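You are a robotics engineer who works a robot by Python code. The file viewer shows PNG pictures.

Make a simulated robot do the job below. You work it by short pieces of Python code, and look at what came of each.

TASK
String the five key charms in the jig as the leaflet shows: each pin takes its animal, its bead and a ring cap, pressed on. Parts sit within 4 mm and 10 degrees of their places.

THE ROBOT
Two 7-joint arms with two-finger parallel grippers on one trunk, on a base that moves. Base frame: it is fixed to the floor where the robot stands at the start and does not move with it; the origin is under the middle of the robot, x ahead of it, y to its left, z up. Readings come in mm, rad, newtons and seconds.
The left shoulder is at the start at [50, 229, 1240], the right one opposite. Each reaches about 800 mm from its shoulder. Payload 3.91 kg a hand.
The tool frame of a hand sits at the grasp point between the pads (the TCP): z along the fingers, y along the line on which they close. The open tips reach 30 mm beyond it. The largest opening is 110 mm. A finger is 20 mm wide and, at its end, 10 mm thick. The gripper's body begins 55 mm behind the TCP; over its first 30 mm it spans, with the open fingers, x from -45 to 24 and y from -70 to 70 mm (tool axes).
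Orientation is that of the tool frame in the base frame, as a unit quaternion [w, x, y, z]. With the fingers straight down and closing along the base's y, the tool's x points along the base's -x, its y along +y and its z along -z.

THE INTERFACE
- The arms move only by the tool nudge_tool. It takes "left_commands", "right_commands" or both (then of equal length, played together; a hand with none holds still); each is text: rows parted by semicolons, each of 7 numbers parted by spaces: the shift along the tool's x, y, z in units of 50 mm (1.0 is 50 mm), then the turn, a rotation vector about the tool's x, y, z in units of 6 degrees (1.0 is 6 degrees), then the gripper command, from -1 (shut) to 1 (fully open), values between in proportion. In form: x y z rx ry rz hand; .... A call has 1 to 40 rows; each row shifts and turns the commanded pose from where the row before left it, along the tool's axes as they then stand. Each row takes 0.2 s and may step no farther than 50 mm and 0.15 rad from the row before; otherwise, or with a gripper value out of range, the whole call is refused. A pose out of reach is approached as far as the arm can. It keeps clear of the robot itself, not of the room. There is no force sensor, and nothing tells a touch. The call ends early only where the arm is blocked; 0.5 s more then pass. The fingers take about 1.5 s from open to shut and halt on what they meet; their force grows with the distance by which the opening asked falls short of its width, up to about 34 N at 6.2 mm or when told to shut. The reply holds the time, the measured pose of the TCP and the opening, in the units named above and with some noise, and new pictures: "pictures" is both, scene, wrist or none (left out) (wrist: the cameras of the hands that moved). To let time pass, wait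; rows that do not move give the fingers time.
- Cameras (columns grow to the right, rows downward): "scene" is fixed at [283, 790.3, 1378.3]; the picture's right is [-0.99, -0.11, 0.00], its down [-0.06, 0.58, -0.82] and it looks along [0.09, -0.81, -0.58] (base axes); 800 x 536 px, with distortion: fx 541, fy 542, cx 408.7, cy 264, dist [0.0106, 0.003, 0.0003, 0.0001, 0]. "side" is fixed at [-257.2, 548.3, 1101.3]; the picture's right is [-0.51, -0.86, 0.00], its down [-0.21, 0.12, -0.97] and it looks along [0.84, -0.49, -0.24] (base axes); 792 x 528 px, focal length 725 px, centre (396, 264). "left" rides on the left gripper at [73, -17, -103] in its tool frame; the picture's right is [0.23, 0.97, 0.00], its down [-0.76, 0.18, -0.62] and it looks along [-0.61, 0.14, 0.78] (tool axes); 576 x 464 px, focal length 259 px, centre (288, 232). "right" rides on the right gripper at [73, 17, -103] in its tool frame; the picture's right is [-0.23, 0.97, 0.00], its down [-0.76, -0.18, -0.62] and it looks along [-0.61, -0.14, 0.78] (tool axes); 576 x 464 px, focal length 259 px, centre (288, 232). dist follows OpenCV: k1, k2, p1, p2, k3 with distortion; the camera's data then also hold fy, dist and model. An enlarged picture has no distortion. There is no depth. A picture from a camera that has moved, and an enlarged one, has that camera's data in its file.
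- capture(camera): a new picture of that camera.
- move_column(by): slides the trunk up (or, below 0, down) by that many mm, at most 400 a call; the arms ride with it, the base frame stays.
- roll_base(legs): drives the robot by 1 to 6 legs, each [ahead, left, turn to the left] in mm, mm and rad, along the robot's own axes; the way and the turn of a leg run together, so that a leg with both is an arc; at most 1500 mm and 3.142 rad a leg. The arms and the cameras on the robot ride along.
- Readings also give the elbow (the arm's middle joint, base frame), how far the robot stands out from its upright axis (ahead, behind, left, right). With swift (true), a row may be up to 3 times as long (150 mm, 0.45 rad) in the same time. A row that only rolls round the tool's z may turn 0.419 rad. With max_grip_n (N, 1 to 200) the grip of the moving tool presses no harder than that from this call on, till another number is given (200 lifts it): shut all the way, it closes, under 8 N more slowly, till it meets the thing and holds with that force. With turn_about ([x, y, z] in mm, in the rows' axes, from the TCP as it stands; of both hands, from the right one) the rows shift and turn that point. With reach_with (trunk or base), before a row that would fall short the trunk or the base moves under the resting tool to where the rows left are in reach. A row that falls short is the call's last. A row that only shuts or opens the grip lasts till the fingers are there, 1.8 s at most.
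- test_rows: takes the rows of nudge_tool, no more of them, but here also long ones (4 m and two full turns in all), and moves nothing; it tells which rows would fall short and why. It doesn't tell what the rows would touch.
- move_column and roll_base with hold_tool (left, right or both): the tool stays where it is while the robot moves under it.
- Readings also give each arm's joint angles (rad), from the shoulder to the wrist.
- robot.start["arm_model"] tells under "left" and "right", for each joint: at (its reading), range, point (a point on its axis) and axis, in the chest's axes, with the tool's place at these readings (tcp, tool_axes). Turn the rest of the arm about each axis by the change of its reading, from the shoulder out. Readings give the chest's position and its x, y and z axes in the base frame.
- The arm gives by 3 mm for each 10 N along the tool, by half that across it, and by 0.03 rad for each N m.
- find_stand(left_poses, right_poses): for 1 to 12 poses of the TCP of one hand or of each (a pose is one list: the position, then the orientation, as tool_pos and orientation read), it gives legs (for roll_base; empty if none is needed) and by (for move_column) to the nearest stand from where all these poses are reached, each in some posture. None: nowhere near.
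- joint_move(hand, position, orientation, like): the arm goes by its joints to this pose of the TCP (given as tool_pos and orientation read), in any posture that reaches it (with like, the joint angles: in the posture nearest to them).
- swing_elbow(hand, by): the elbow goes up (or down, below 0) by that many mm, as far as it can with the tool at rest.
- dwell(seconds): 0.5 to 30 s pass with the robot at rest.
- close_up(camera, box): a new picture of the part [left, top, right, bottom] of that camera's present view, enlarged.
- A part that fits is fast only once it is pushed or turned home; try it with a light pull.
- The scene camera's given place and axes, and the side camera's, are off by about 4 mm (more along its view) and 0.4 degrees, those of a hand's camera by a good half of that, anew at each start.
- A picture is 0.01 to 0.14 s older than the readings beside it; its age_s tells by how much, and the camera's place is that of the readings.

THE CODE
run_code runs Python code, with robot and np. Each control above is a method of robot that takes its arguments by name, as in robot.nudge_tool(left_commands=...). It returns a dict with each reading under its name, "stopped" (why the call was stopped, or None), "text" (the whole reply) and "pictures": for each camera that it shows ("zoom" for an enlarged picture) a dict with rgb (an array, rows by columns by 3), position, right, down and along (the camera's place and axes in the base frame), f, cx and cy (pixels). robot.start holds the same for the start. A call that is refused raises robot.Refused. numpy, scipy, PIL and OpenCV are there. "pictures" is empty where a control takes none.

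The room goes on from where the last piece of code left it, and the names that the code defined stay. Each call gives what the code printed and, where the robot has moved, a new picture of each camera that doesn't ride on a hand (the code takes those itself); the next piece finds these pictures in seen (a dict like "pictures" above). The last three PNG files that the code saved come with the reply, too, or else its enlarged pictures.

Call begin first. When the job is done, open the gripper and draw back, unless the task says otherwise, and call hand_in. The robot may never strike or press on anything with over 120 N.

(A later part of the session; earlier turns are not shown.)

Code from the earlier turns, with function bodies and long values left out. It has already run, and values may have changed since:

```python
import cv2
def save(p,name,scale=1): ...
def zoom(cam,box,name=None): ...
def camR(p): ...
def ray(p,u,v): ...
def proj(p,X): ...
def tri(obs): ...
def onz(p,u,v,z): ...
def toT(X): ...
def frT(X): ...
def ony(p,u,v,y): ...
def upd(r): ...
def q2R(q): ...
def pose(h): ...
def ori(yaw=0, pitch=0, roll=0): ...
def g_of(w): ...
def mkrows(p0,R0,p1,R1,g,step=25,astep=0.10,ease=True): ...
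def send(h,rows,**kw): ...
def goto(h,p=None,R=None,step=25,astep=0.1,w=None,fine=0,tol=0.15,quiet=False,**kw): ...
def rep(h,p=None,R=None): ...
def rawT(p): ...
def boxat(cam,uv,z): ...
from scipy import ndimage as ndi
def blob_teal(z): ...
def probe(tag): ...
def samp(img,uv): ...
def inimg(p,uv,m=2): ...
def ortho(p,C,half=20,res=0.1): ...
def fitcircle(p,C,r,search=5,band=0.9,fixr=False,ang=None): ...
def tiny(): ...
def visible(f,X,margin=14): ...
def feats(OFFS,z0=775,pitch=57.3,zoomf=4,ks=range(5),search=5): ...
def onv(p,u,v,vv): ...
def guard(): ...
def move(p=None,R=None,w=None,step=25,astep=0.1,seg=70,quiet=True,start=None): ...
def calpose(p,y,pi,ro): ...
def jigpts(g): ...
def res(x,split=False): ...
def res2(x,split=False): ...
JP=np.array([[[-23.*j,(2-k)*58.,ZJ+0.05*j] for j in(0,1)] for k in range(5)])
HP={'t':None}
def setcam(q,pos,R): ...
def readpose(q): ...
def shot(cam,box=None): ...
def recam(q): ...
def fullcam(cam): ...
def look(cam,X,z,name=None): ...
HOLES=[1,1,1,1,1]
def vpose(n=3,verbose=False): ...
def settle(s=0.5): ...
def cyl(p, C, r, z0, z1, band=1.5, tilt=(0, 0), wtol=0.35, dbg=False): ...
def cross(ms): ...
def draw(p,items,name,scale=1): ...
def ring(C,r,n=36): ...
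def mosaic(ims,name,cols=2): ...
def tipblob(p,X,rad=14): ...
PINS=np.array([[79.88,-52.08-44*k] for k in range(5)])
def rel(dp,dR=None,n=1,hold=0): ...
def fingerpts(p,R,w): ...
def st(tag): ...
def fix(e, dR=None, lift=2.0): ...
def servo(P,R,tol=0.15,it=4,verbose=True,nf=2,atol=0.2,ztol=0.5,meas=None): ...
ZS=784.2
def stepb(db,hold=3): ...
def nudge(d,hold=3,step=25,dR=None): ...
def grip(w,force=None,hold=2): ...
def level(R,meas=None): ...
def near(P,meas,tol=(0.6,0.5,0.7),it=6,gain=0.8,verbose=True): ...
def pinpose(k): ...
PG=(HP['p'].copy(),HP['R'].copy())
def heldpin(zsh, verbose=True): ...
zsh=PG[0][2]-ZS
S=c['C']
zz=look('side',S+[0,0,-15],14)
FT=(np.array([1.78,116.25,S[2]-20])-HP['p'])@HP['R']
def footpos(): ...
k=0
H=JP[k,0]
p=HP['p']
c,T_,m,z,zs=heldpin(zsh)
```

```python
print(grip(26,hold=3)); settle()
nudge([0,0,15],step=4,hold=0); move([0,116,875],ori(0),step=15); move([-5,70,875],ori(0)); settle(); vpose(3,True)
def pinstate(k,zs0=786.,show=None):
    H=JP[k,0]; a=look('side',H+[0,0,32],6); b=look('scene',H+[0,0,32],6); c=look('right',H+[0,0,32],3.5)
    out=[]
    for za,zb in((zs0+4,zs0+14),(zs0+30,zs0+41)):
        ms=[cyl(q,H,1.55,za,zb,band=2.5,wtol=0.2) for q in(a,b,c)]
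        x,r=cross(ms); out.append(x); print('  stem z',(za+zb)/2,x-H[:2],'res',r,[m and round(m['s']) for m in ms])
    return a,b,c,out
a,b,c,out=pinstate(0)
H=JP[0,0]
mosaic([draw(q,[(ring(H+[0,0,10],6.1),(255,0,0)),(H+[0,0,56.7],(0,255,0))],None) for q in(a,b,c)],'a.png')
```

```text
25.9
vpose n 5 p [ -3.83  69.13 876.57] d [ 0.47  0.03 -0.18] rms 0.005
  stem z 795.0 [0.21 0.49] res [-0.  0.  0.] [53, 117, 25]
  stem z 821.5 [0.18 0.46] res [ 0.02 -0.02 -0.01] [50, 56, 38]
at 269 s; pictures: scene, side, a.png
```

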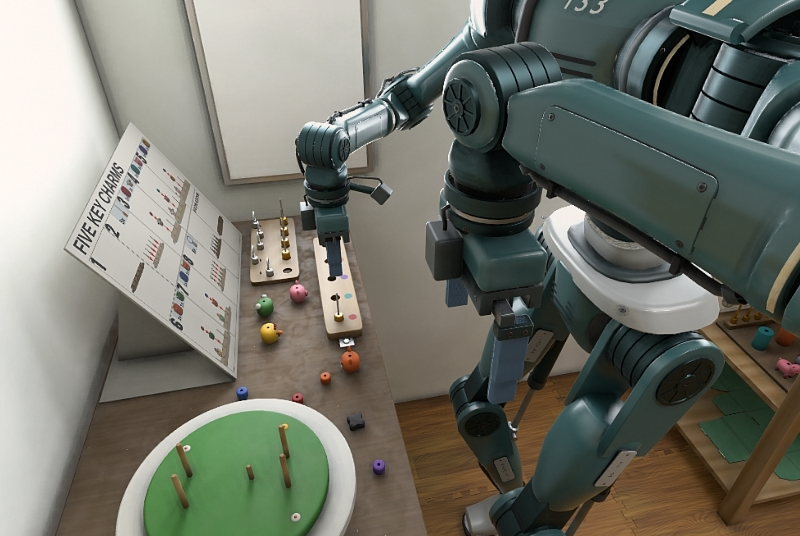

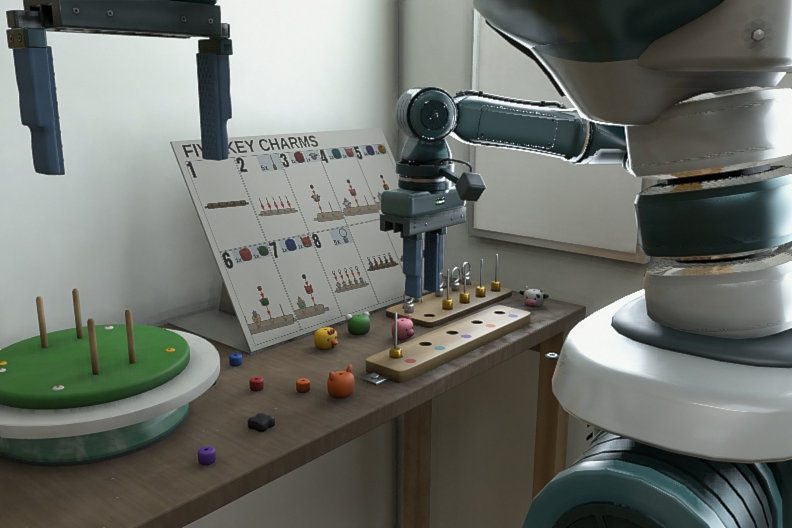

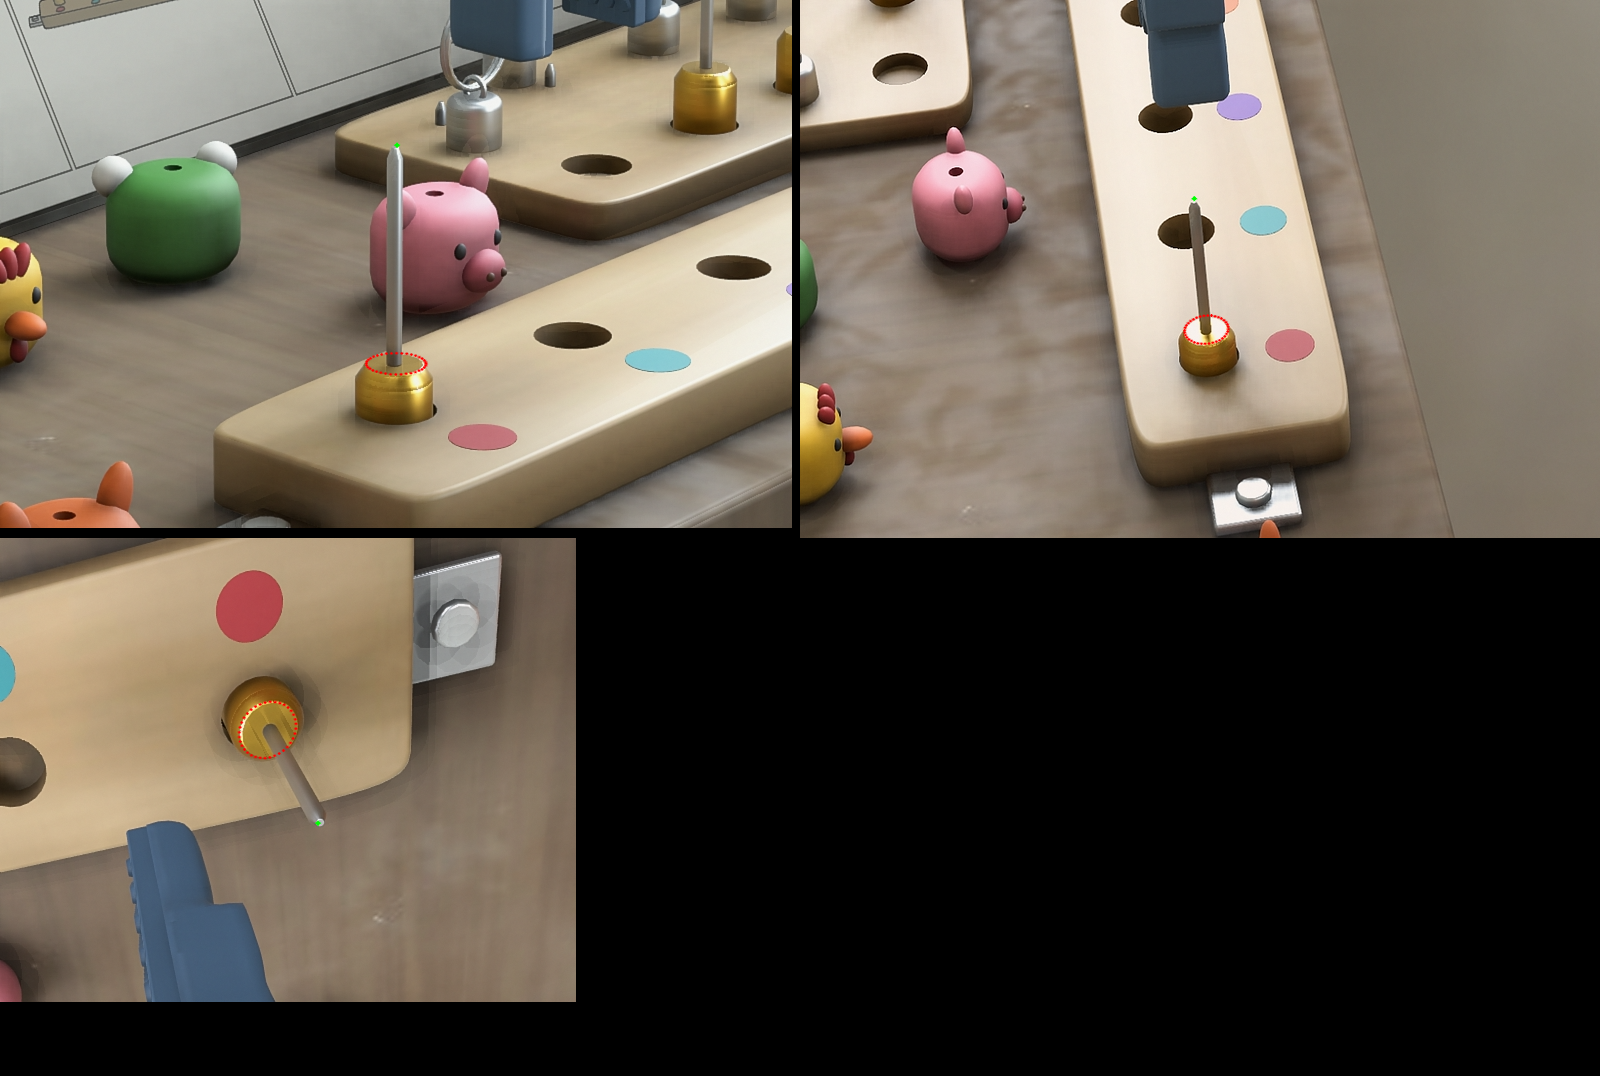

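```python
def near(P,meas,tol=(0.6,0.5,0.7),it=6,gain=0.8,verbose=False,rad=None):
    P=np.array(P,float)
    for i in range(it+1):
        e=P-meas()
        if verbose: print('  near',i,e)
        ok=(np.abs(e)<tol).all() and (rad is None or np.linalg.norm(e[:2])<rad*(1+0.04*i))
        if ok or i==it: break
        assert np.linalg.norm(e)<7
        d=np.where(np.abs(e)>1.2,e,e*gain)
        if abs(e[2])<tol[2]*0.8: d[2]=0
        nudge(d)
    print('  near: %d tries, left'%i,e)
    return e
def pick_pin(k):
    p,_=pose('right'); move([p[0],p[1],890],ori(0),w=30); move([*PINS[k],890],ori(0)); move([*PINS[k],850],ori(0)); settle(); level(ori(0))
    near([*PINS[k],850],lambda:pinpose(k),tol=(1.5,1.5,1.5)); nudge([0,0,-30],step=10)
    near([*PINS[k],820],lambda:pinpose(k),tol=(1,1,1)); e=[*PINS[k],803.5]-pinpose(k); nudge([0,0,e[2]],step=8)
    near([*PINS[k],803.5],lambda:pinpose(k),tol=(1.0,0.5,0.8),it=8)
    w=grip(0,15,5); settle(); shot('right',[0,0,96,77]); zsh=HP['p'][2]-ZS; print('  grip',w,'zsh',round(zsh,1)); assert 13.5<w<16.5
    nudge([0,0,12],step=3,hold=0); move([*PINS[k],890],ori(0),step=15)
    return zsh
def put_pin(k,zsh):
    global FT
    H=JP[k,0]; move([0,H[1],890],ori(0)); move([0,H[1],832],ori(0),step=15); settle(); level(ori(0),lambda:vpose(2)); vpose(3)
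    c,T_,m,z,zs=heldpin(zsh); assert c['q']>0.5 and np.linalg.norm(T_[:2]-c['C'][:2])<2.5
    F=c['C']-[0,0,20]
    if m['s']>12 and abs(m['off'])<1: F[0]+=0.7*m['off']/m['n'][0]
    FT=(F-HP['p'])@HP['R']; HOLES[k]=0
    nudge(H+[0,0,3]-footpos(),step=8)
    e=near(H+[0,0,2.5],footpos,tol=(0.6,0.6,1.2),it=12,rad=0.55); assert np.linalg.norm(e[:2])<0.9
    for i in range(3):
        e=H-footpos(); nudge([0,0,-3 if i<2 else max(-4,e[2]-7.0)],step=1.5); print('  foot',footpos()-H)
    c2,T2,m,z,zs=heldpin(zsh,False); sl=(c2['C']-HP['p'])@HP['R']-FT; print('  slip',sl[:2]); assert np.linalg.norm(sl[:2])<0.7
    grip(26,hold=3); settle(); nudge([0,0,15],step=4,hold=0); move([0,H[1],880],ori(0),step=15)
zsh=pick_pin(1); put_pin(1,zsh); settle(); vpose(3); a,b,c,out=pinstate(1); save(a,'a.png')
```

```text
elbow [-196. -218. 1082.] -> [-213. -184. 1031.]
  near: 0 tries, left [-0.15  0.26 -0.07]
  near: 1 tries, left [ 0.9   0.06 -0.08]
  near: 1 tries, left [-0.1  -0.24  0.22]
  grip 14.7 zsh 19.1
  shoulder [ -1.65  57.01 812.71] 6.09 0.72 tip [ -2.63  56.92 859.41] side off -0.55 hw 7.97 s 7 [0.79 0.62]
  near: 5 tries, left [-0.08  0.55  0.07]
  foot [-0.61  0.63  0.08]
  foot [-0.41 -0.17 -2.03]
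  foot [ 0.04 -0.14 -6.98]
  slip [0.11 0.07]
  stem z 795.0 [-0.54 -0.1 ] res [ 0.02 -0.01 -0.01] [42, 124, 46]
  stem z 821.5 [-0.48 -0.05] res [-0.08  0.05  0.05] [56, 59, 56]
at 307 s; pictures: scene, side, a.png
```

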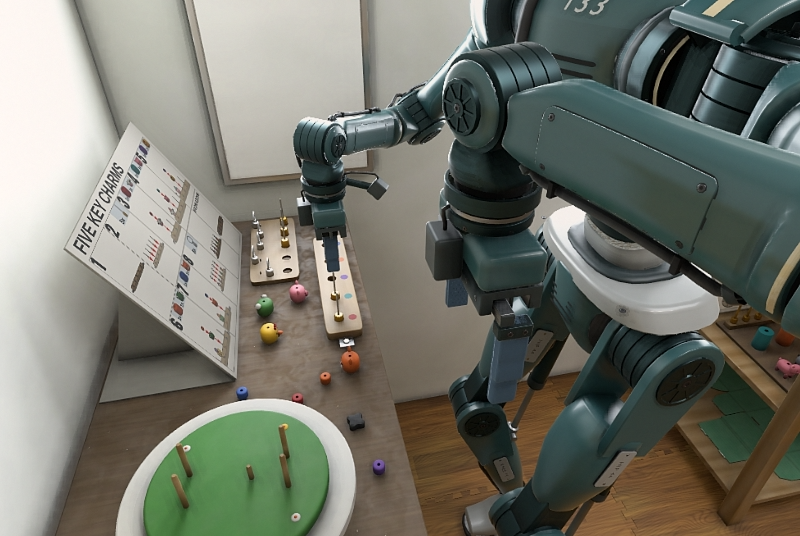

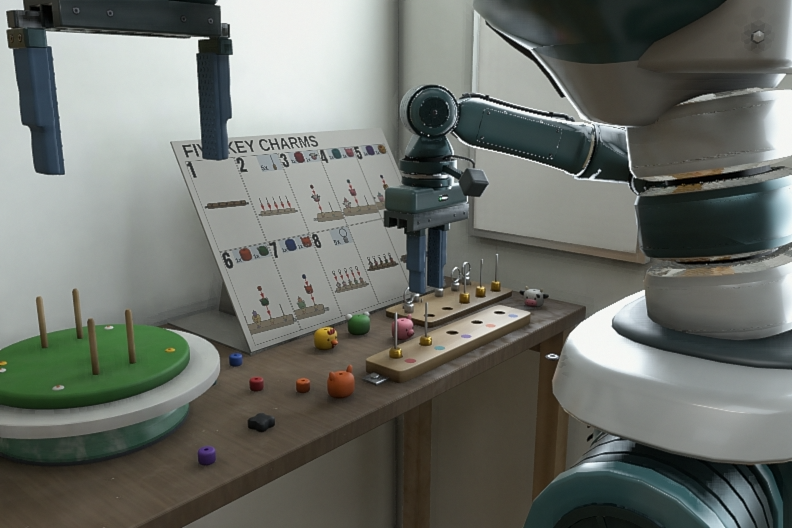

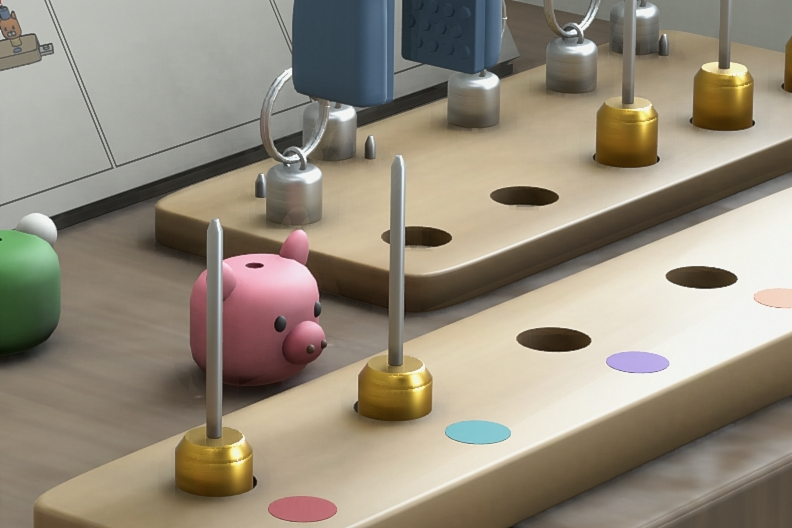

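```python
for k in(2,3):
    print('pin',k); zsh=pick_pin(k); put_pin(k,zsh); settle(); vpose(3); a,b,c,out=pinstate(k); rep('right')
save(a,'a.png')
```

```text
pin 2
  elbow [-215. -220. 1065.] -> [-223. -170. 1014.]
  near: 0 tries, left [-0.63 -0.04  0.32]
  near: 2 tries, left [-0.24  0.19  0.05]
  near: 0 tries, left [-0.38  0.01  0.51]
  grip 14.8 zsh 18.5
  shoulder [  0.6    0.29 813.43] 6.04 0.72 tip [ -0.88   0.69 860.13] side off 0.22 hw 8.27 s 9 [0.81 0.59]
  near: 1 tries, left [ 0.06 -0.03 -0.03]
  foot [ 0.56 -0.57  0.49]
  foot [ 0.26 -0.28 -2.49]
  foot [ 0.22 -0.34 -5.72]
  slip [0.02 0.  ]
  stem z 795.0 [0.22 0.12] res [ 0.05 -0.04 -0.03] [41, 129, 59]
  stem z 821.5 [0.34 0.14] res [-0.01  0.01  0.01] [48, 124, 56]
right T[  0.79   0.59 880.5 ] w=25.5 elbow[-234. -181. 1016.] t=338
pin 3
  elbow [-230. -219. 1060.] -> [-234. -180. 1013.]
  near: 0 tries, left [ 0.76 -0.47 -0.15]
  near: 0 tries, left [ 0.46 -0.66  0.13]
  near: 1 tries, left [0.59 0.3  0.75]
  grip 14.9 zsh 18.4
  shoulder [  2.45 -58.79 812.84] 6.01 0.74 tip [  1.5  -58.89 859.54] side off 0.2 hw 8.2 s 17 [0.83 0.56]
  near: 3 tries, left [-0.25 -0.27 -0.13]
  foot [-0.28 -0.24 -0.45]
  foot [-0.15 -0.1  -2.79]
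  foot [-0.09 -0.13 -7.61]
  slip [0.27 0.18]
  stem z 795.0 [-0.16 -0.29] res [ 0.03 -0.02 -0.02] [46, 131, 64]
  stem z 821.5 [-0.04 -0.28] res [-0.04  0.02  0.02] [42, 125, 44]
right T[  0.15 -57.56 880.1 ] w=25.5 elbow[-261. -199. 1028.] t=370
at 370 s; pictures: scene, side, a.png
```

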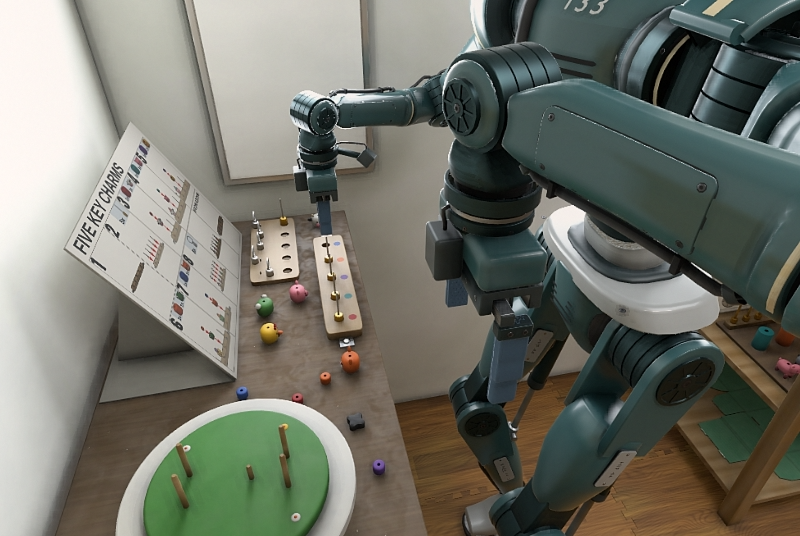

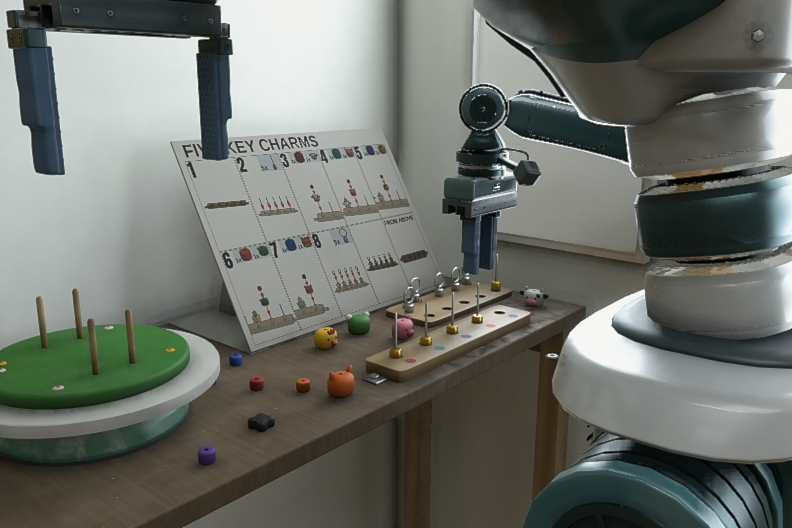

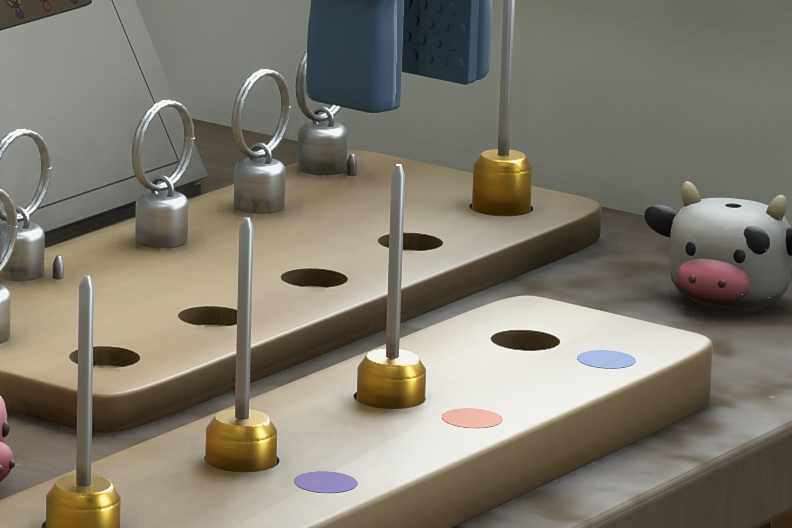

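```python
k=4; zsh=pick_pin(k); put_pin(k,zsh); settle(); vpose(3); a,b,c,out=pinstate(k); rep('right')
move([45,-215,880],ori(0)); settle(); rep('right')
Zcow=look('right',[0,-220,775],4)
mosaic([a,Zcow],'a.png')
```

```text
elbow [-255. -219. 1045.] -> [-257. -172. 1004.]
  near: 0 tries, left [-0.28  0.53  1.46]
  near: 0 tries, left [-0.1  -0.68  0.98]
  near: 1 tries, left [0.39 0.27 0.29]
  grip 14.6 zsh 19.9
  shoulder [  -0.57 -115.39  812.89] 6.08 0.76 tip [  -0.88 -115.3   859.59] side off -0.8 hw 7.73 s 19 [0.85 0.53]
  near: 5 tries, left [ 0.29 -0.3   0.36]
  foot [-0.17 -0.04 -0.99]
  foot [-0.06 -0.03 -3.72]
  foot [ 0.03  0.4  -6.64]
  slip [-0.61  0.08]
  stem z 795.0 [0.03 0.1 ] res [ 0.03 -0.02 -0.02] [54, 70, 71]
  stem z 821.5 [0.04 0.09] res [ 0.09 -0.06 -0.05] [18, 52, 37]
right T[   1.51 -117.65  879.4 ] w=25.4 elbow[-279. -208. 1027.] t=403
  elbow [-269. -221. 1048.] -> [-263. -167.  993.]
right T[  44.4  -214.77  881.7 ] w=25.4 elbow[-246. -182. 1012.] t=406
at 406 s; pictures: scene, side, a.png
```

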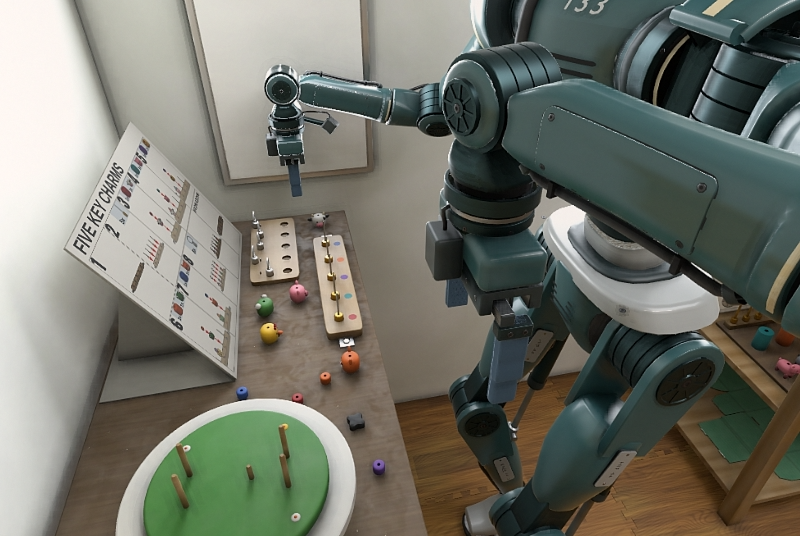

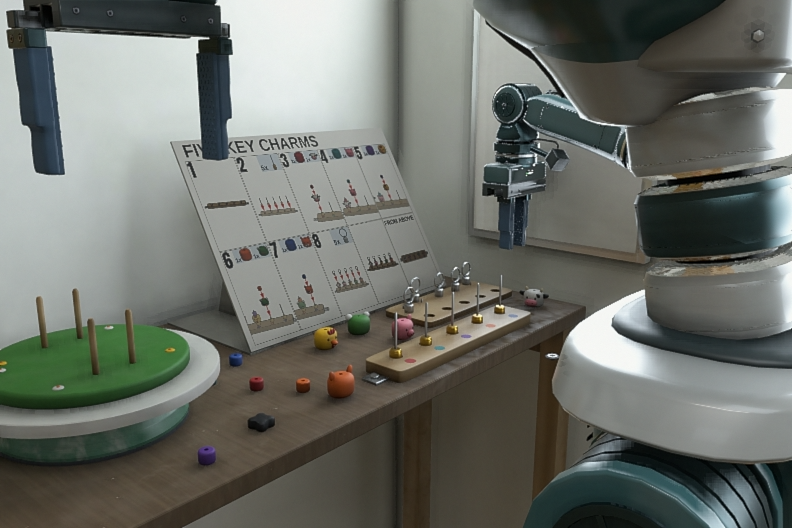

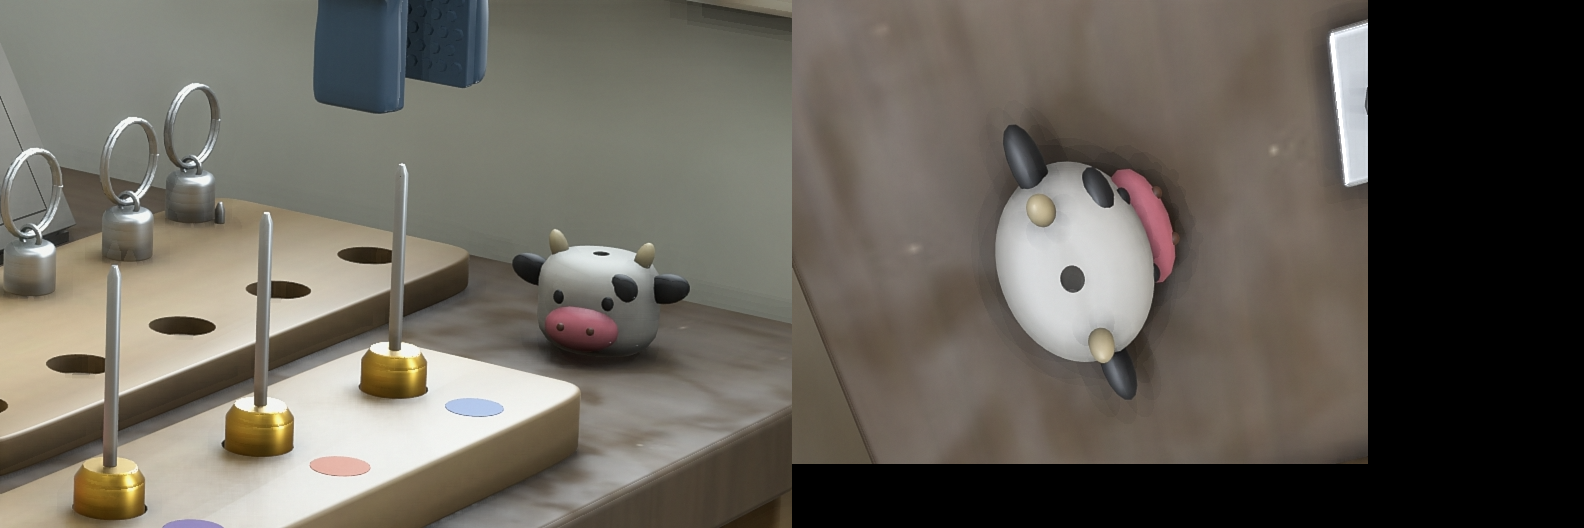

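```python
def darkhole(p,X,r=2.2,search=6):
    return fitcircle(p,X,r,search=search,band=0.7)
def orthoim(p,C,half=30,res=0.1,grid=True):
    o,X=ortho(p,C,half,res); o=np.clip(o,0,255).astype(np.uint8).copy(); n=o.shape[0]//2
    if grid:
        for i in range(-int(half//5)*5,int(half)+1,5):
            for j in range(-int(half//5)*5,int(half)+1,5):
                cv2.circle(o,(int(n+i/res),int(n+j/res)),2 if (i%10==0 and j%10==0) else 1,(0,255,255),-1)
    return o
zs=look('side',[0,-220,775],6); zc=look('scene',[0,-220,775],6)
X0=onz(Zcow,280,279,785); print(X0)
c=darkhole(Zcow,X0); print(c['C'],c['r'],c['q'])
c2=fitcircle(zc,c['C'],2.2,search=3,band=1.0); print(c2['C'],c2['r'],c2['q'])
c3=fitcircle(zs,c['C'],2.2,search=3,band=1.0); print(c3['C'],c3['r'],c3['q'])
COW,e=tri([(Zcow,*c['uv']),(zc,*c2['uv']),(zs,*c3['uv'])]); print(COW,e)
e1=onz(Zcow,221,126,778);e2=onz(Zcow,337,398,778);h1=onz(Zcow,248,210,787);h2=onz(Zcow,310,345,787)
print(e1,e2,np.degrees(np.arctan2(*(e2-e1)[1::-1])),h1,h2,np.degrees(np.arctan2(*(h2-h1)[1::-1])))
mosaic([orthoim(Zcow,[COW[0],COW[1],774]),look('side',COW-[0,0,12],14)],'a.png')
```

```text
[   5.33 -222.09  785.  ]
[   5.38 -222.    785.  ] 2.155084661691218 1.0
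[   5.25 -223.83  785.  ] 2.0850050858909177 1.0
[   6.02 -224.35  785.  ] 2.046356133510071 0.9666666666666667
[   5.13 -222.12  785.81] [0.24, 0.23, 0.34]
[ -18.17 -226.14  778.  ] [  29.27 -217.87  778.  ] 9.88441013702771 [  -6.35 -224.21  787.  ] [  16.63 -219.56  787.  ] 11.433022672178577
at 406 s; pictures: a.png
```

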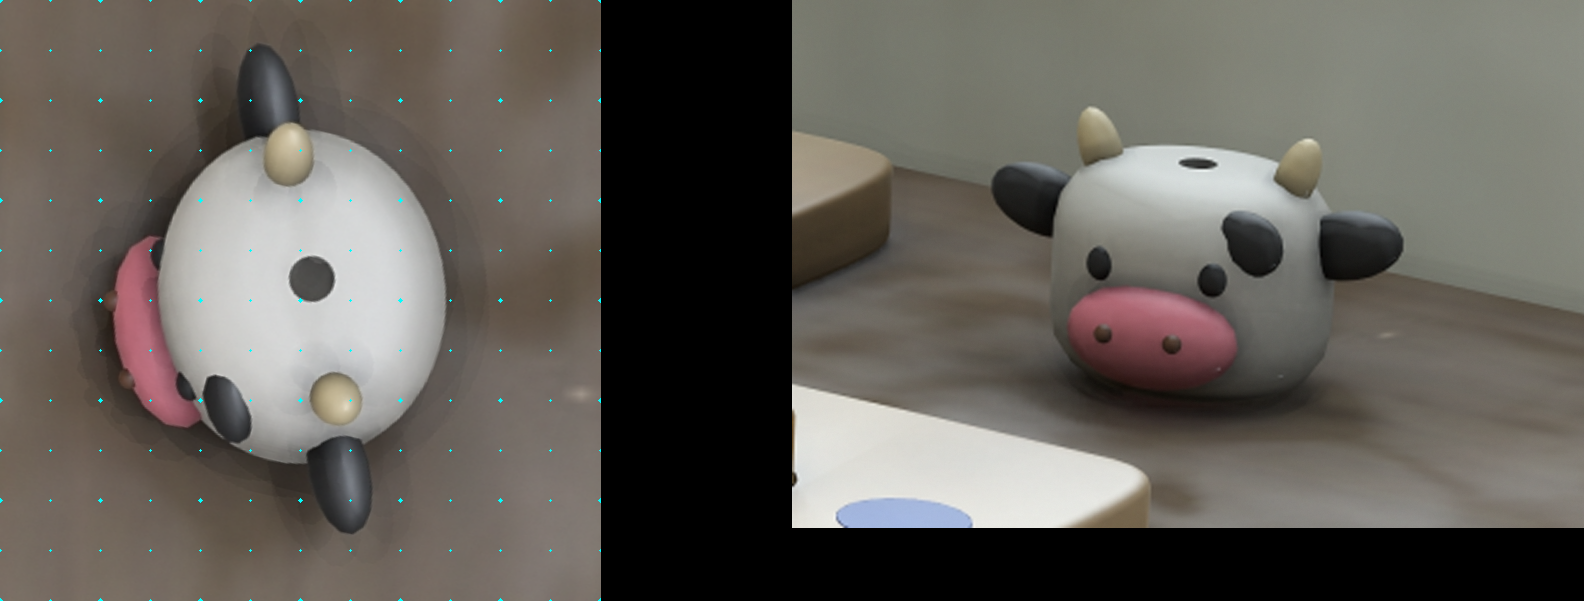

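```python
move([COW[0],COW[1],880],ori(10.3),w=52); move([COW[0],COW[1],835],ori(10.3)); settle(); level(ori(10.3)); rep('right')
Zc2=look('right',COW-[0,0,10],2.5)
for z0 in np.arange(755,766,1.0):
    a=ortho(Zcow,[-15,-188,z0],9,0.2)[0].mean(-1); b=ortho(Zc2,[-15,-188,z0],9,0.2)[0].mean(-1)
    a=ndi.gaussian_filter(a,1.5)-ndi.gaussian_filter(a,8); b=ndi.gaussian_filter(b,1.5)-ndi.gaussian_filter(b,8); print(z0,round(np.corrcoef(a.ravel(),b.ravel())[0,1],2),end='; ')
c=darkhole(Zc2,COW,2.15,3); print(c['C'],c['r'],c['q'])
zs=look('side',[-30,150,768],12)
mosaic([Zc2,draw(zs,[(np.array([[-40,150,h] for h in np.arange(755.5,776,2)]),(255,0,0))],None)],'a.png')
```

```text
right T[   4.18 -220.09  835.5 ] w=51.6 elbow[-295. -188. 1010.] t=410
755.0 0.76; 756.0 0.77; 757.0 0.75; 758.0 0.72; 759.0 0.67; 760.0 0.62; 761.0 0.54; 762.0 0.45; 763.0 0.36; 764.0 0.26; 765.0 0.16; [   4.53 -223.04  785.81] 2.111055776500988 1.0
at 410 s; pictures: scene, side, a.png
```

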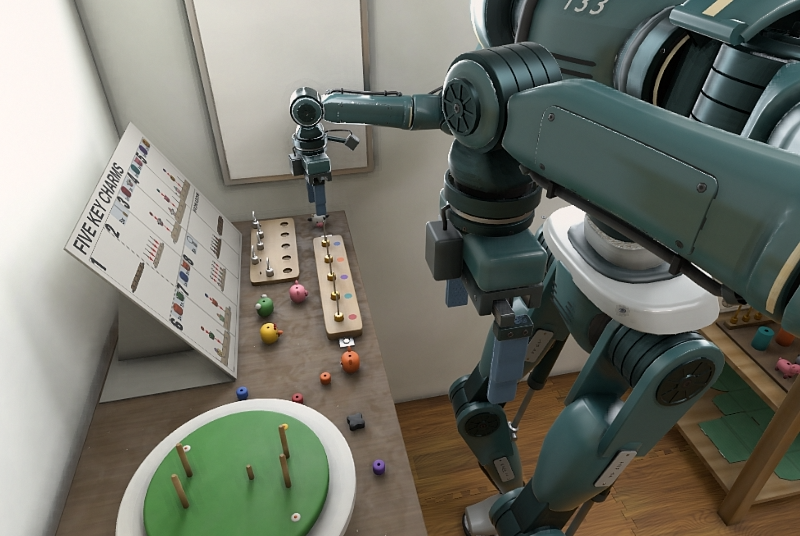

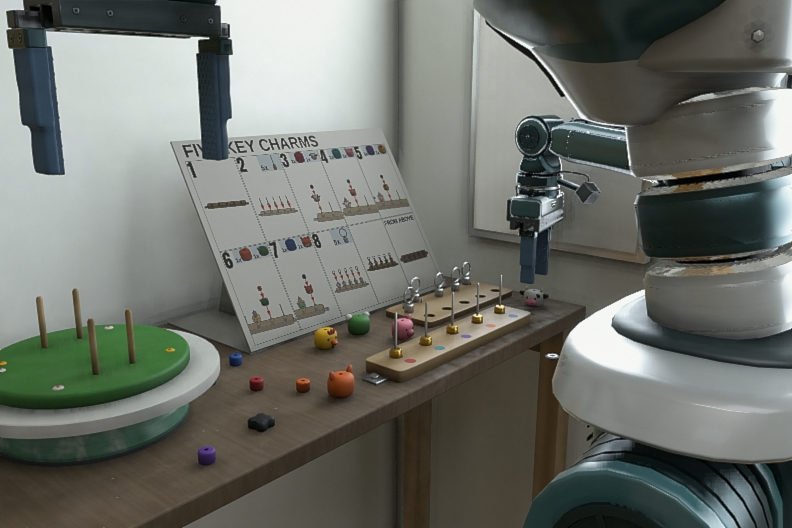

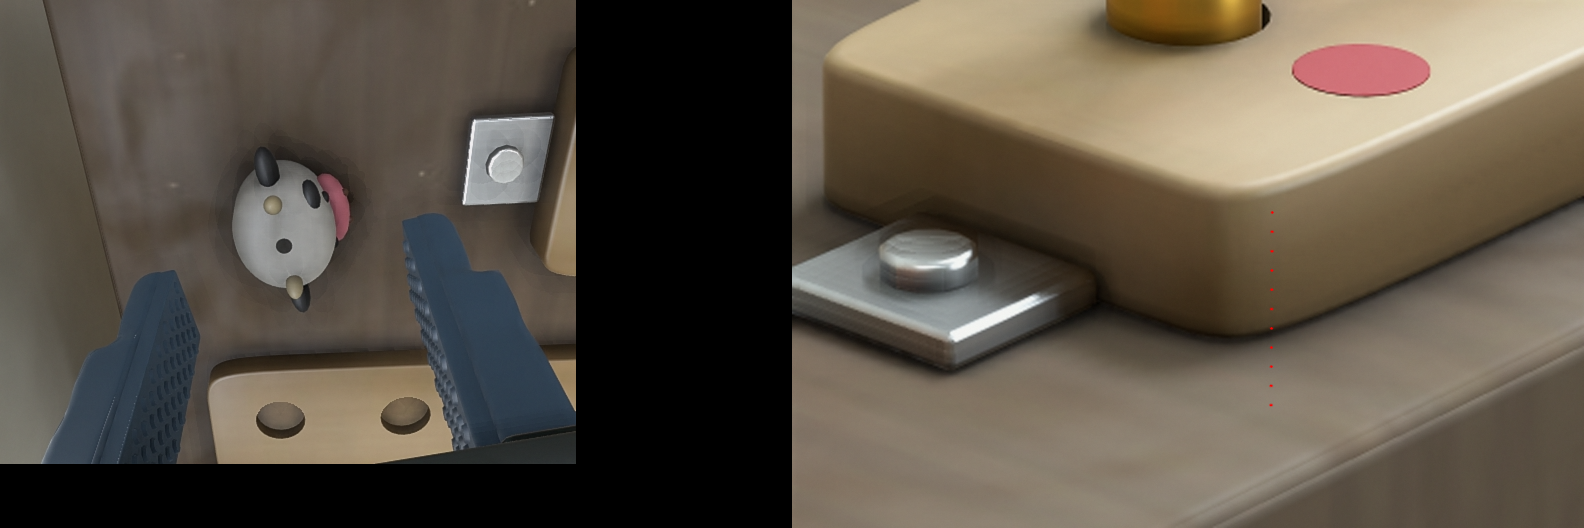

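```python
ZTAB=759.5
def overpart(X,r=2.15):
    # hand position, measured against a part's top hole taken as lying at X
    z=look('right',X,4); c=fitcircle(z,X,r,search=3.5,band=0.7)
    if c and c['q']>0.6 and abs(c['r']-r)<0.3: HP['p']=HP['p']-(c['C']-X)
    else: print('   hole not seen well',c and (c['C']-X,c['q'],c['r']))
    return HP['p'].copy()
COW[2]=785.6
fd=np.array([np.cos(np.radians(100.3)),np.sin(np.radians(100.3)),0])
G=np.r_[(COW+1.0*fd)[:2],797]
near(G+[0,0,38],lambda:overpart(COW),tol=(1,1,1.5)); nudge(G-overpart(COW),step=8); near(G,lambda:overpart(COW),tol=(0.9,0.9,0.8))
i1=look('right',COW-[0,0,8],3.5); P1=overpart(COW)
print(grip(0,12,6)); settle(); i2=look('right',COW-[0,0,8],3.5); rep('right')
mosaic([i1,i2,look('side',COW-[0,0,10],8),look('scene',COW-[0,0,10],8)],'a.png')
```

```text
near: 1 tries, left [-0.63  0.69 -0.38]
  near: 2 tries, left [ 0.15 -0.25  0.52]
31.3
right T[   4.84 -220.63  796.6 ] w=31.3 elbow[-293. -181.  996.] t=418
at 418 s; pictures: scene, side, a.png
```

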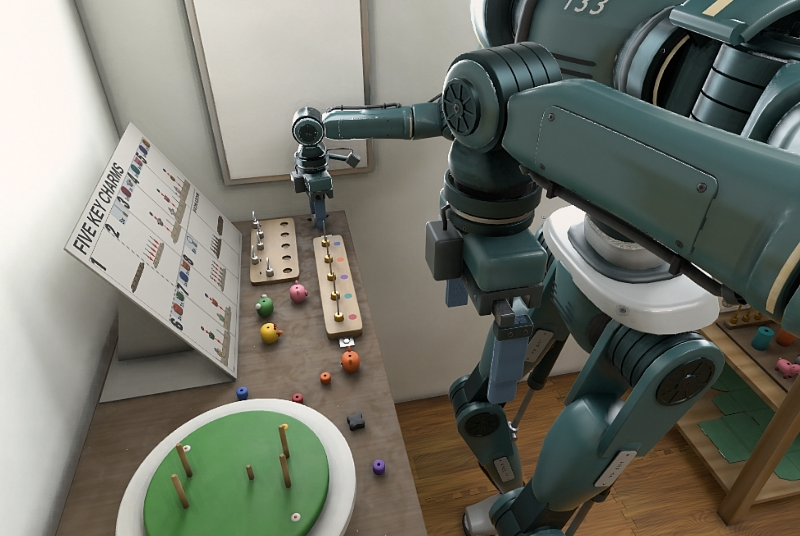

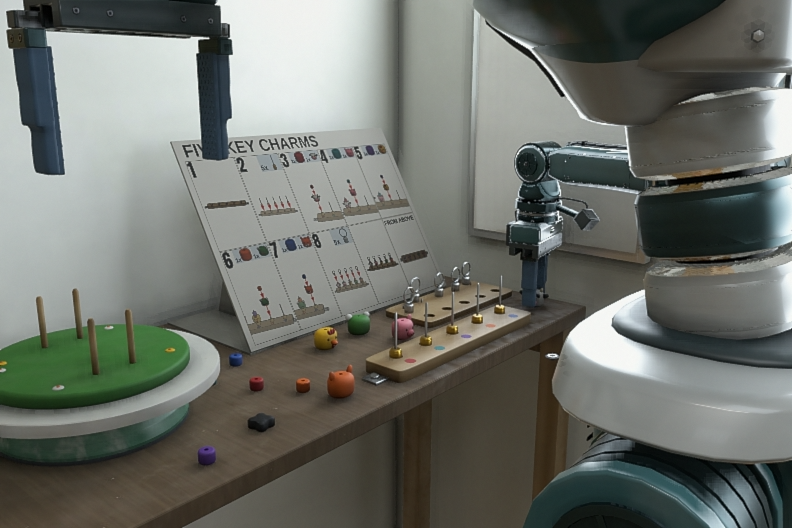

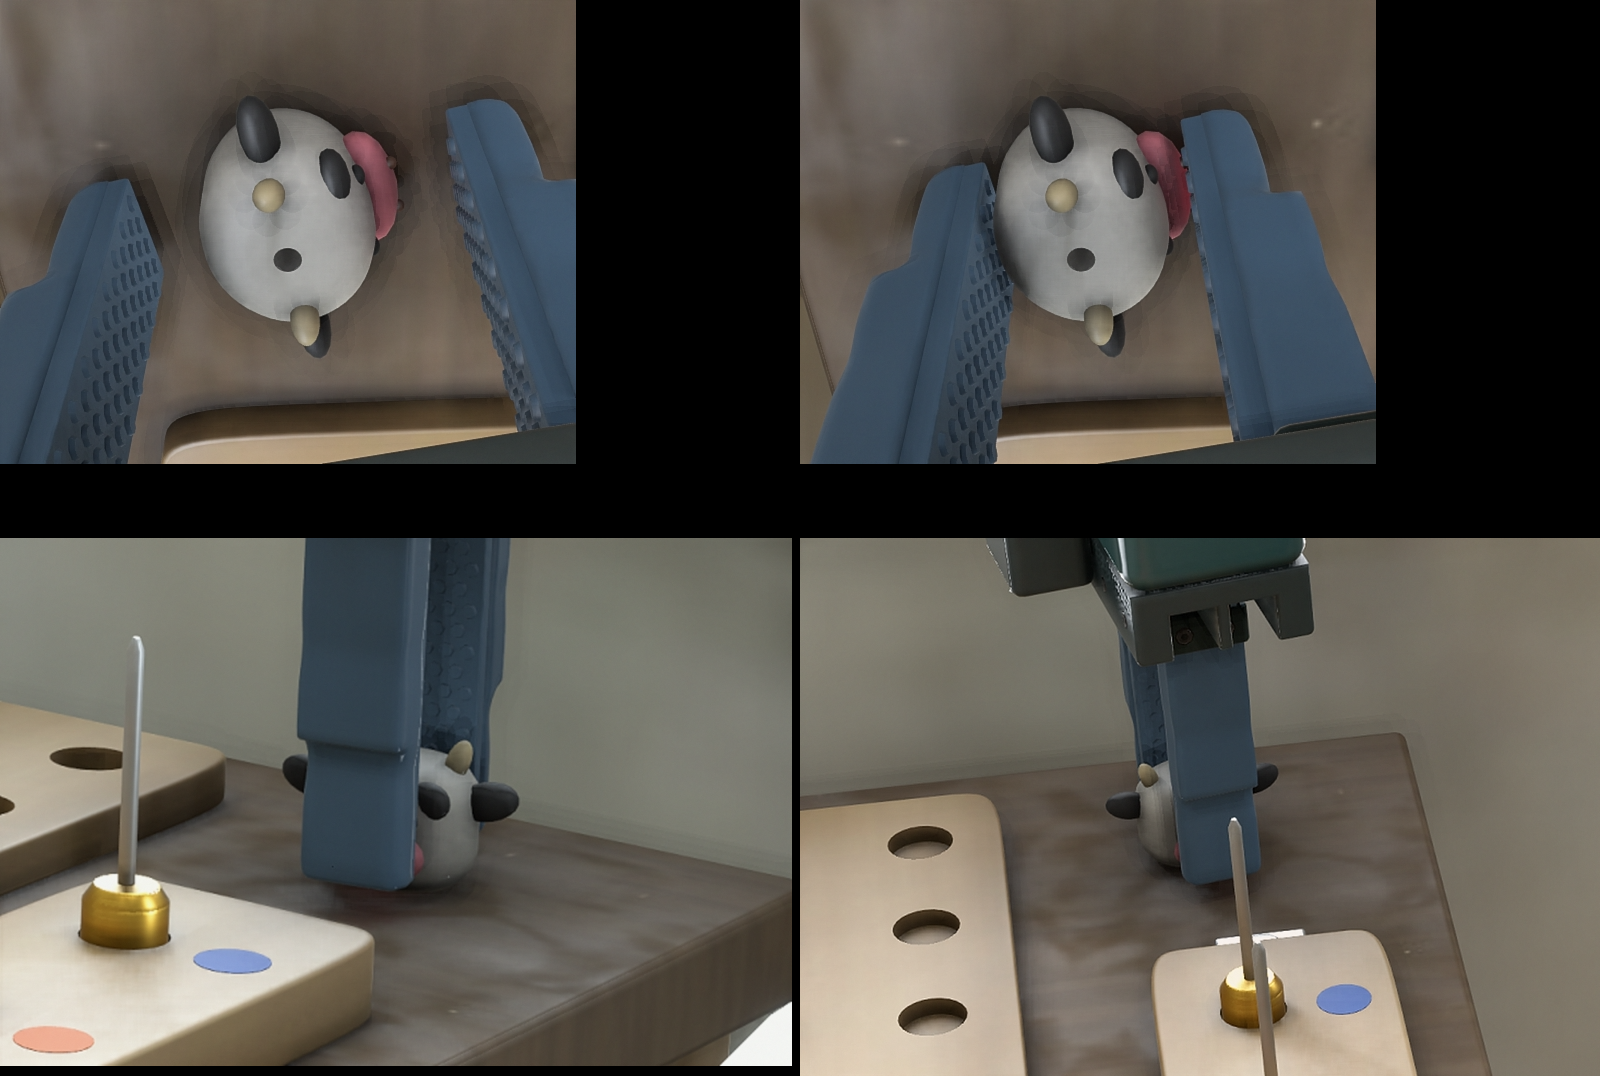

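```python
def heldhole(zt,r=2.15,guess=(0,0),search=5):
    p,R=HP['p'],HP['R']; X=p+R@np.array([guess[0],guess[1],zt]); z=look('right',X,4); c=fitcircle(z,X,r,search=search,band=0.7)
    return (c['C']-p)@R,c,z
shot('right',[0,0,96,77]); zt=(P1[2]+HP['p'][2])/2-COW[2]; h0,c,z=heldhole(zt); print(zt,h0,c['r'],c['q'])
nudge([0,0,10],step=4,hold=0); move([COW[0],COW[1],900],ori(10.3),step=15); move([0,20,900],ori(10.3)); move([0,116,900],ori(90)); move([0,116,878],ori(90),step=10); settle()
level(ori(90),lambda:vpose(3)); vpose(3,True)
h1,c,z=heldhole(zt); print(h1,c['r'],c['q'],c['C']); rep('right')
X=c['C']; zs=look('side',X-[0,0,25],7); zc=look('scene',X-[0,0,25],7)
mosaic([z,orthoim(z,X-[0,0,6]),draw(zs,[(X,(255,0,0)),(X-[0,0,26],(0,255,0))],None),draw(zc,[(X,(255,0,0)),(X-[0,0,26],(0,255,0))],None)],'a.png')
```

```text
10.817213519325378 [-0.48 -2.11 10.82] 2.162294942428696 1.0
  elbow [-293. -212. 1031.] -> [-267. -154.  986.]
vpose n 2 p [  1.27 116.78 878.52] d [-0.   -0.    0.01] rms 0.0
[-0.59 -2.11 10.82] 2.1627492370607735 1.0 [  3.4  117.37 867.7 ]
right T[ -0.04 116.96 878.5 ] w=31.3 elbow[-151. -138. 1030.] t=431
at 431 s; pictures: scene, side, a.png
```

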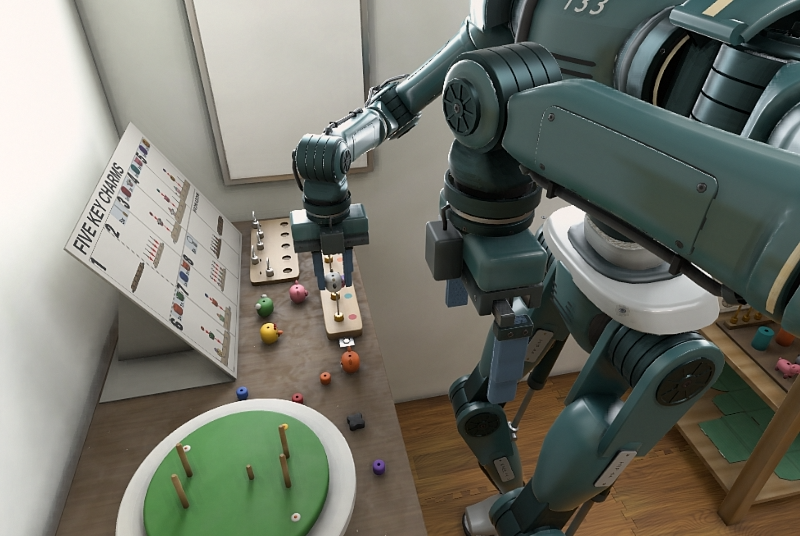

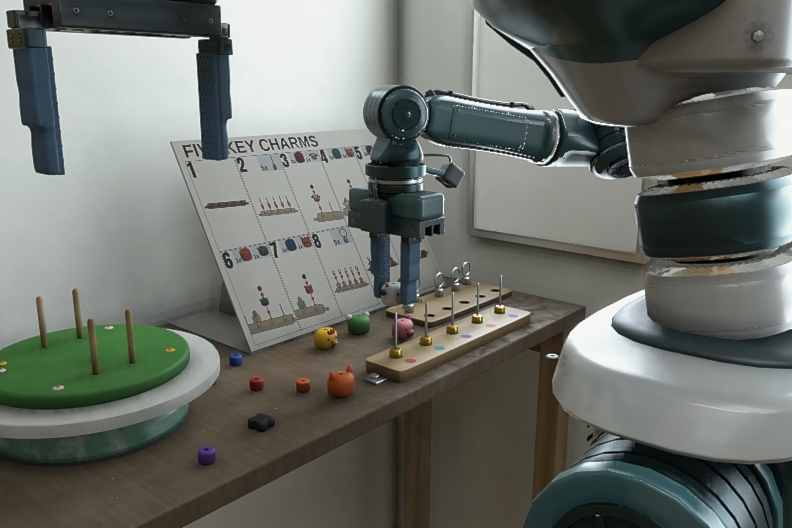

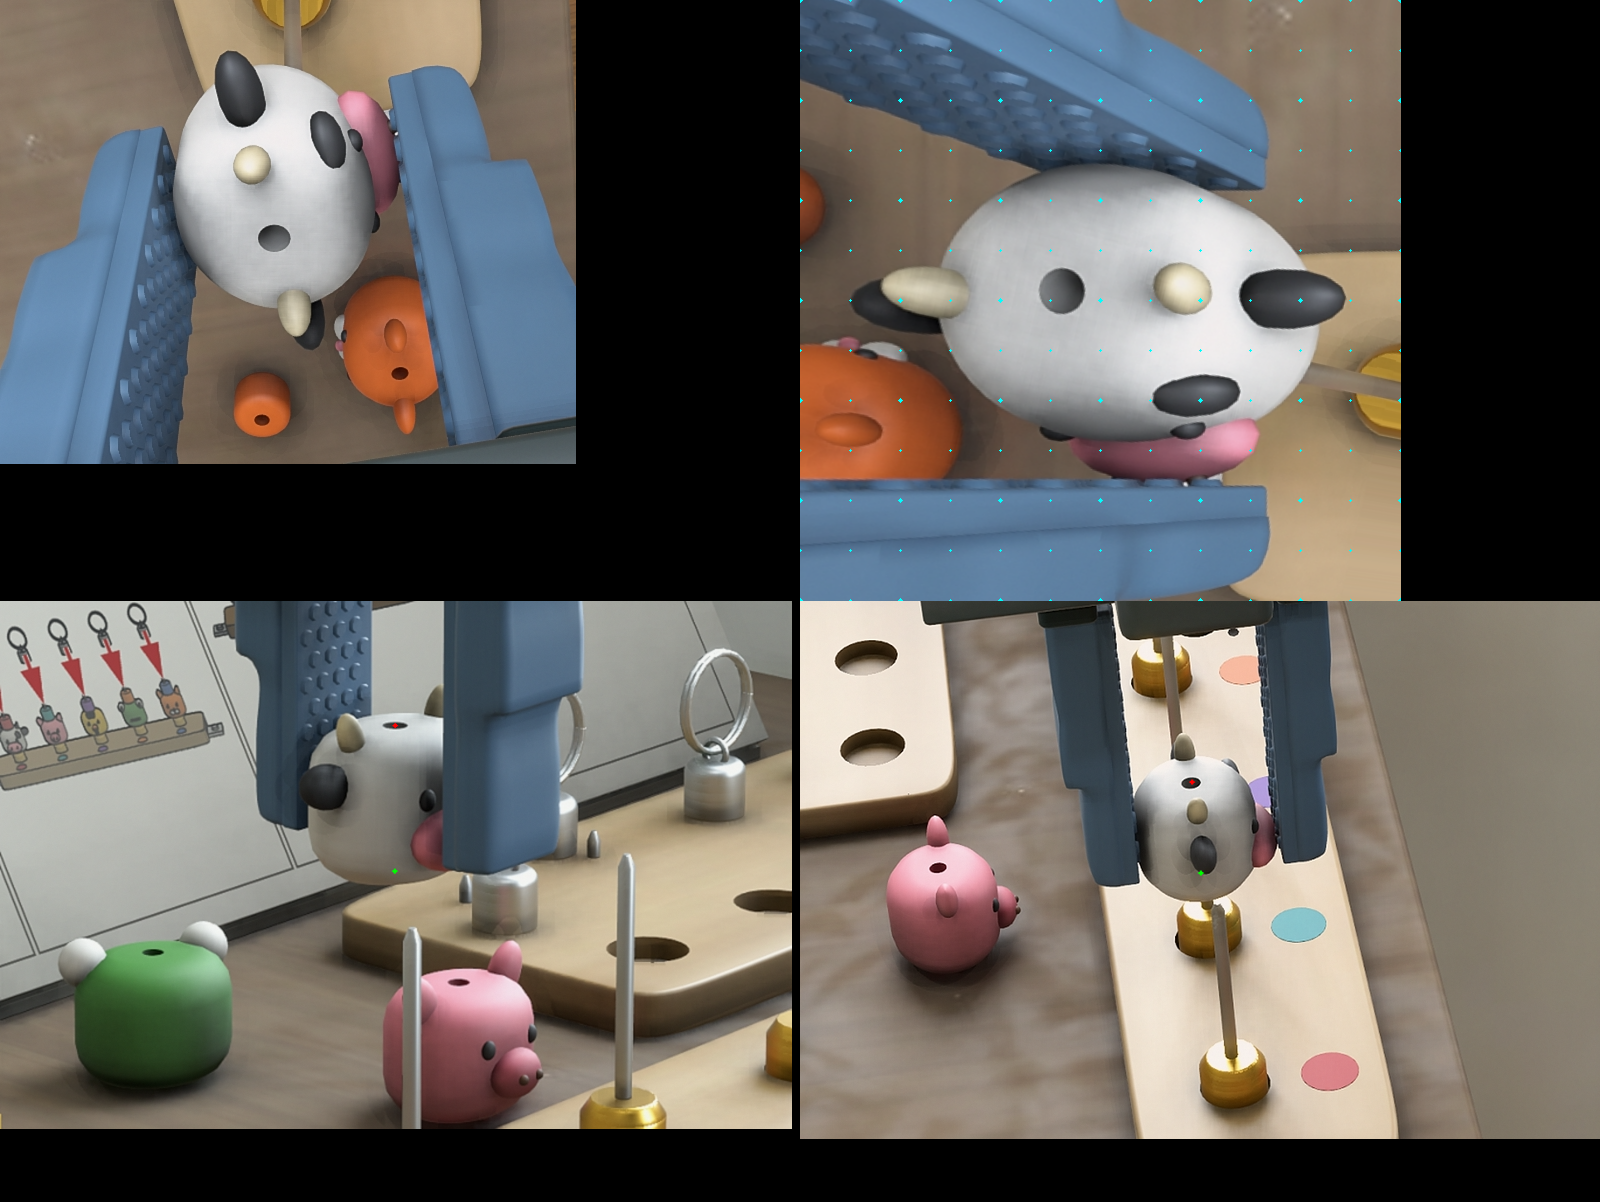

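```python
ZSH=785.5; ZTIP=832.2
def tipxy(k,za=818,zb=828,cams=('side','scene'),prior=None):
    H=JP[k,0] if prior is None else np.r_[prior,0]
    ms=[cyl(look(c,[H[0],H[1],(za+zb)/2],6),H,1.55,za,zb,band=1.5,wtol=0.2) for c in cams]
    x,r=cross(ms); print('  tip',k,x-JP[k,0,:2],[m and round(m['s']) for m in ms]); return x
def xcheck(X,r=2.15):
    out=[]
    for cam in('side','scene'):
        z=look(cam,X,6); c=fitcircle(z,X,r,search=1.5,band=0.9)
        if c and c['q']>0.7 and abs(c['r']-r)<0.35:
            d=X[:2]-z['position'][:2]; d/=np.linalg.norm(d); n=np.array([-d[1],d[0]]); out.append((cam,round(float((c['C']-X)[:2]@n),2),round(float((c['C']-X)[:2]@d),2)))
    return out
def thread(k,tip,HT,hgt,zend,r=2.15,stages=(-2.5,-6,-14),tol=0.55):
    # HT: top hole in the tool frame; hgt: part's height; zend: where the part's underside ends
    def bot():
        p,R=vpose(3); return p+R@HT-[0,0,hgt]
    T=np.r_[tip,ZTIP]
    nudge(T+[0,0,3.5]-bot(),step=6)
    e=near(T+[0,0,3],bot,tol=(0.65,0.65,1.2),it=12,rad=tol); assert np.linalg.norm(e[:2])<0.9
    print('  fixed cams (across, along):',xcheck(HP['p']+HP['R']@HT,r))
    for dz in stages:
        nudge([0,0,T[2]+dz-bot()[2]],step=1.5); b=bot(); h,c,z=heldhole(HT[2],r,HT[:2],2.5)
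        print('  dz',dz,'bottom',b-T,'slip',(h-HT)[:2],round(c['q'],2))
        if np.linalg.norm((h-HT)[:2])>0.6 and c['q']>0.6: print('  SLIP'); return False
    nudge([0,0,zend+6-bot()[2]],step=3); nudge([0,0,zend-bot()[2]],step=1.5); print('  end bottom',bot()-np.r_[tip,0]); return True
tip=tipxy(0); HT=h1.copy()
ok=thread(0,tip,HT,26,ZSH+1.5)
X=HP['p']+HP['R']@HT
mosaic([look('right',X,3.5),look('side',X-[0,0,12],7)],'a.png')
```

```text
tip 0 [0.19 0.74] [61, 24]
  near: 0 tries, left [ 0.41  0.19 -1.06]
  fixed cams (across, along): [('side', -0.04, 0.08), ('scene', 0.2, -0.3)]
  dz -2.5 bottom [-0.67 -0.08 -2.45] slip [-0. -0.] 1.0
  dz -6 bottom [-0.43 -0.05 -5.91] slip [-0. -0.] 1.0
  dz -14 bottom [ -0.57  -0.07 -14.11] slip [-0. -0.] 1.0
  end bottom [  0.03   0.55 787.49]
at 441 s; pictures: scene, side, a.png
```

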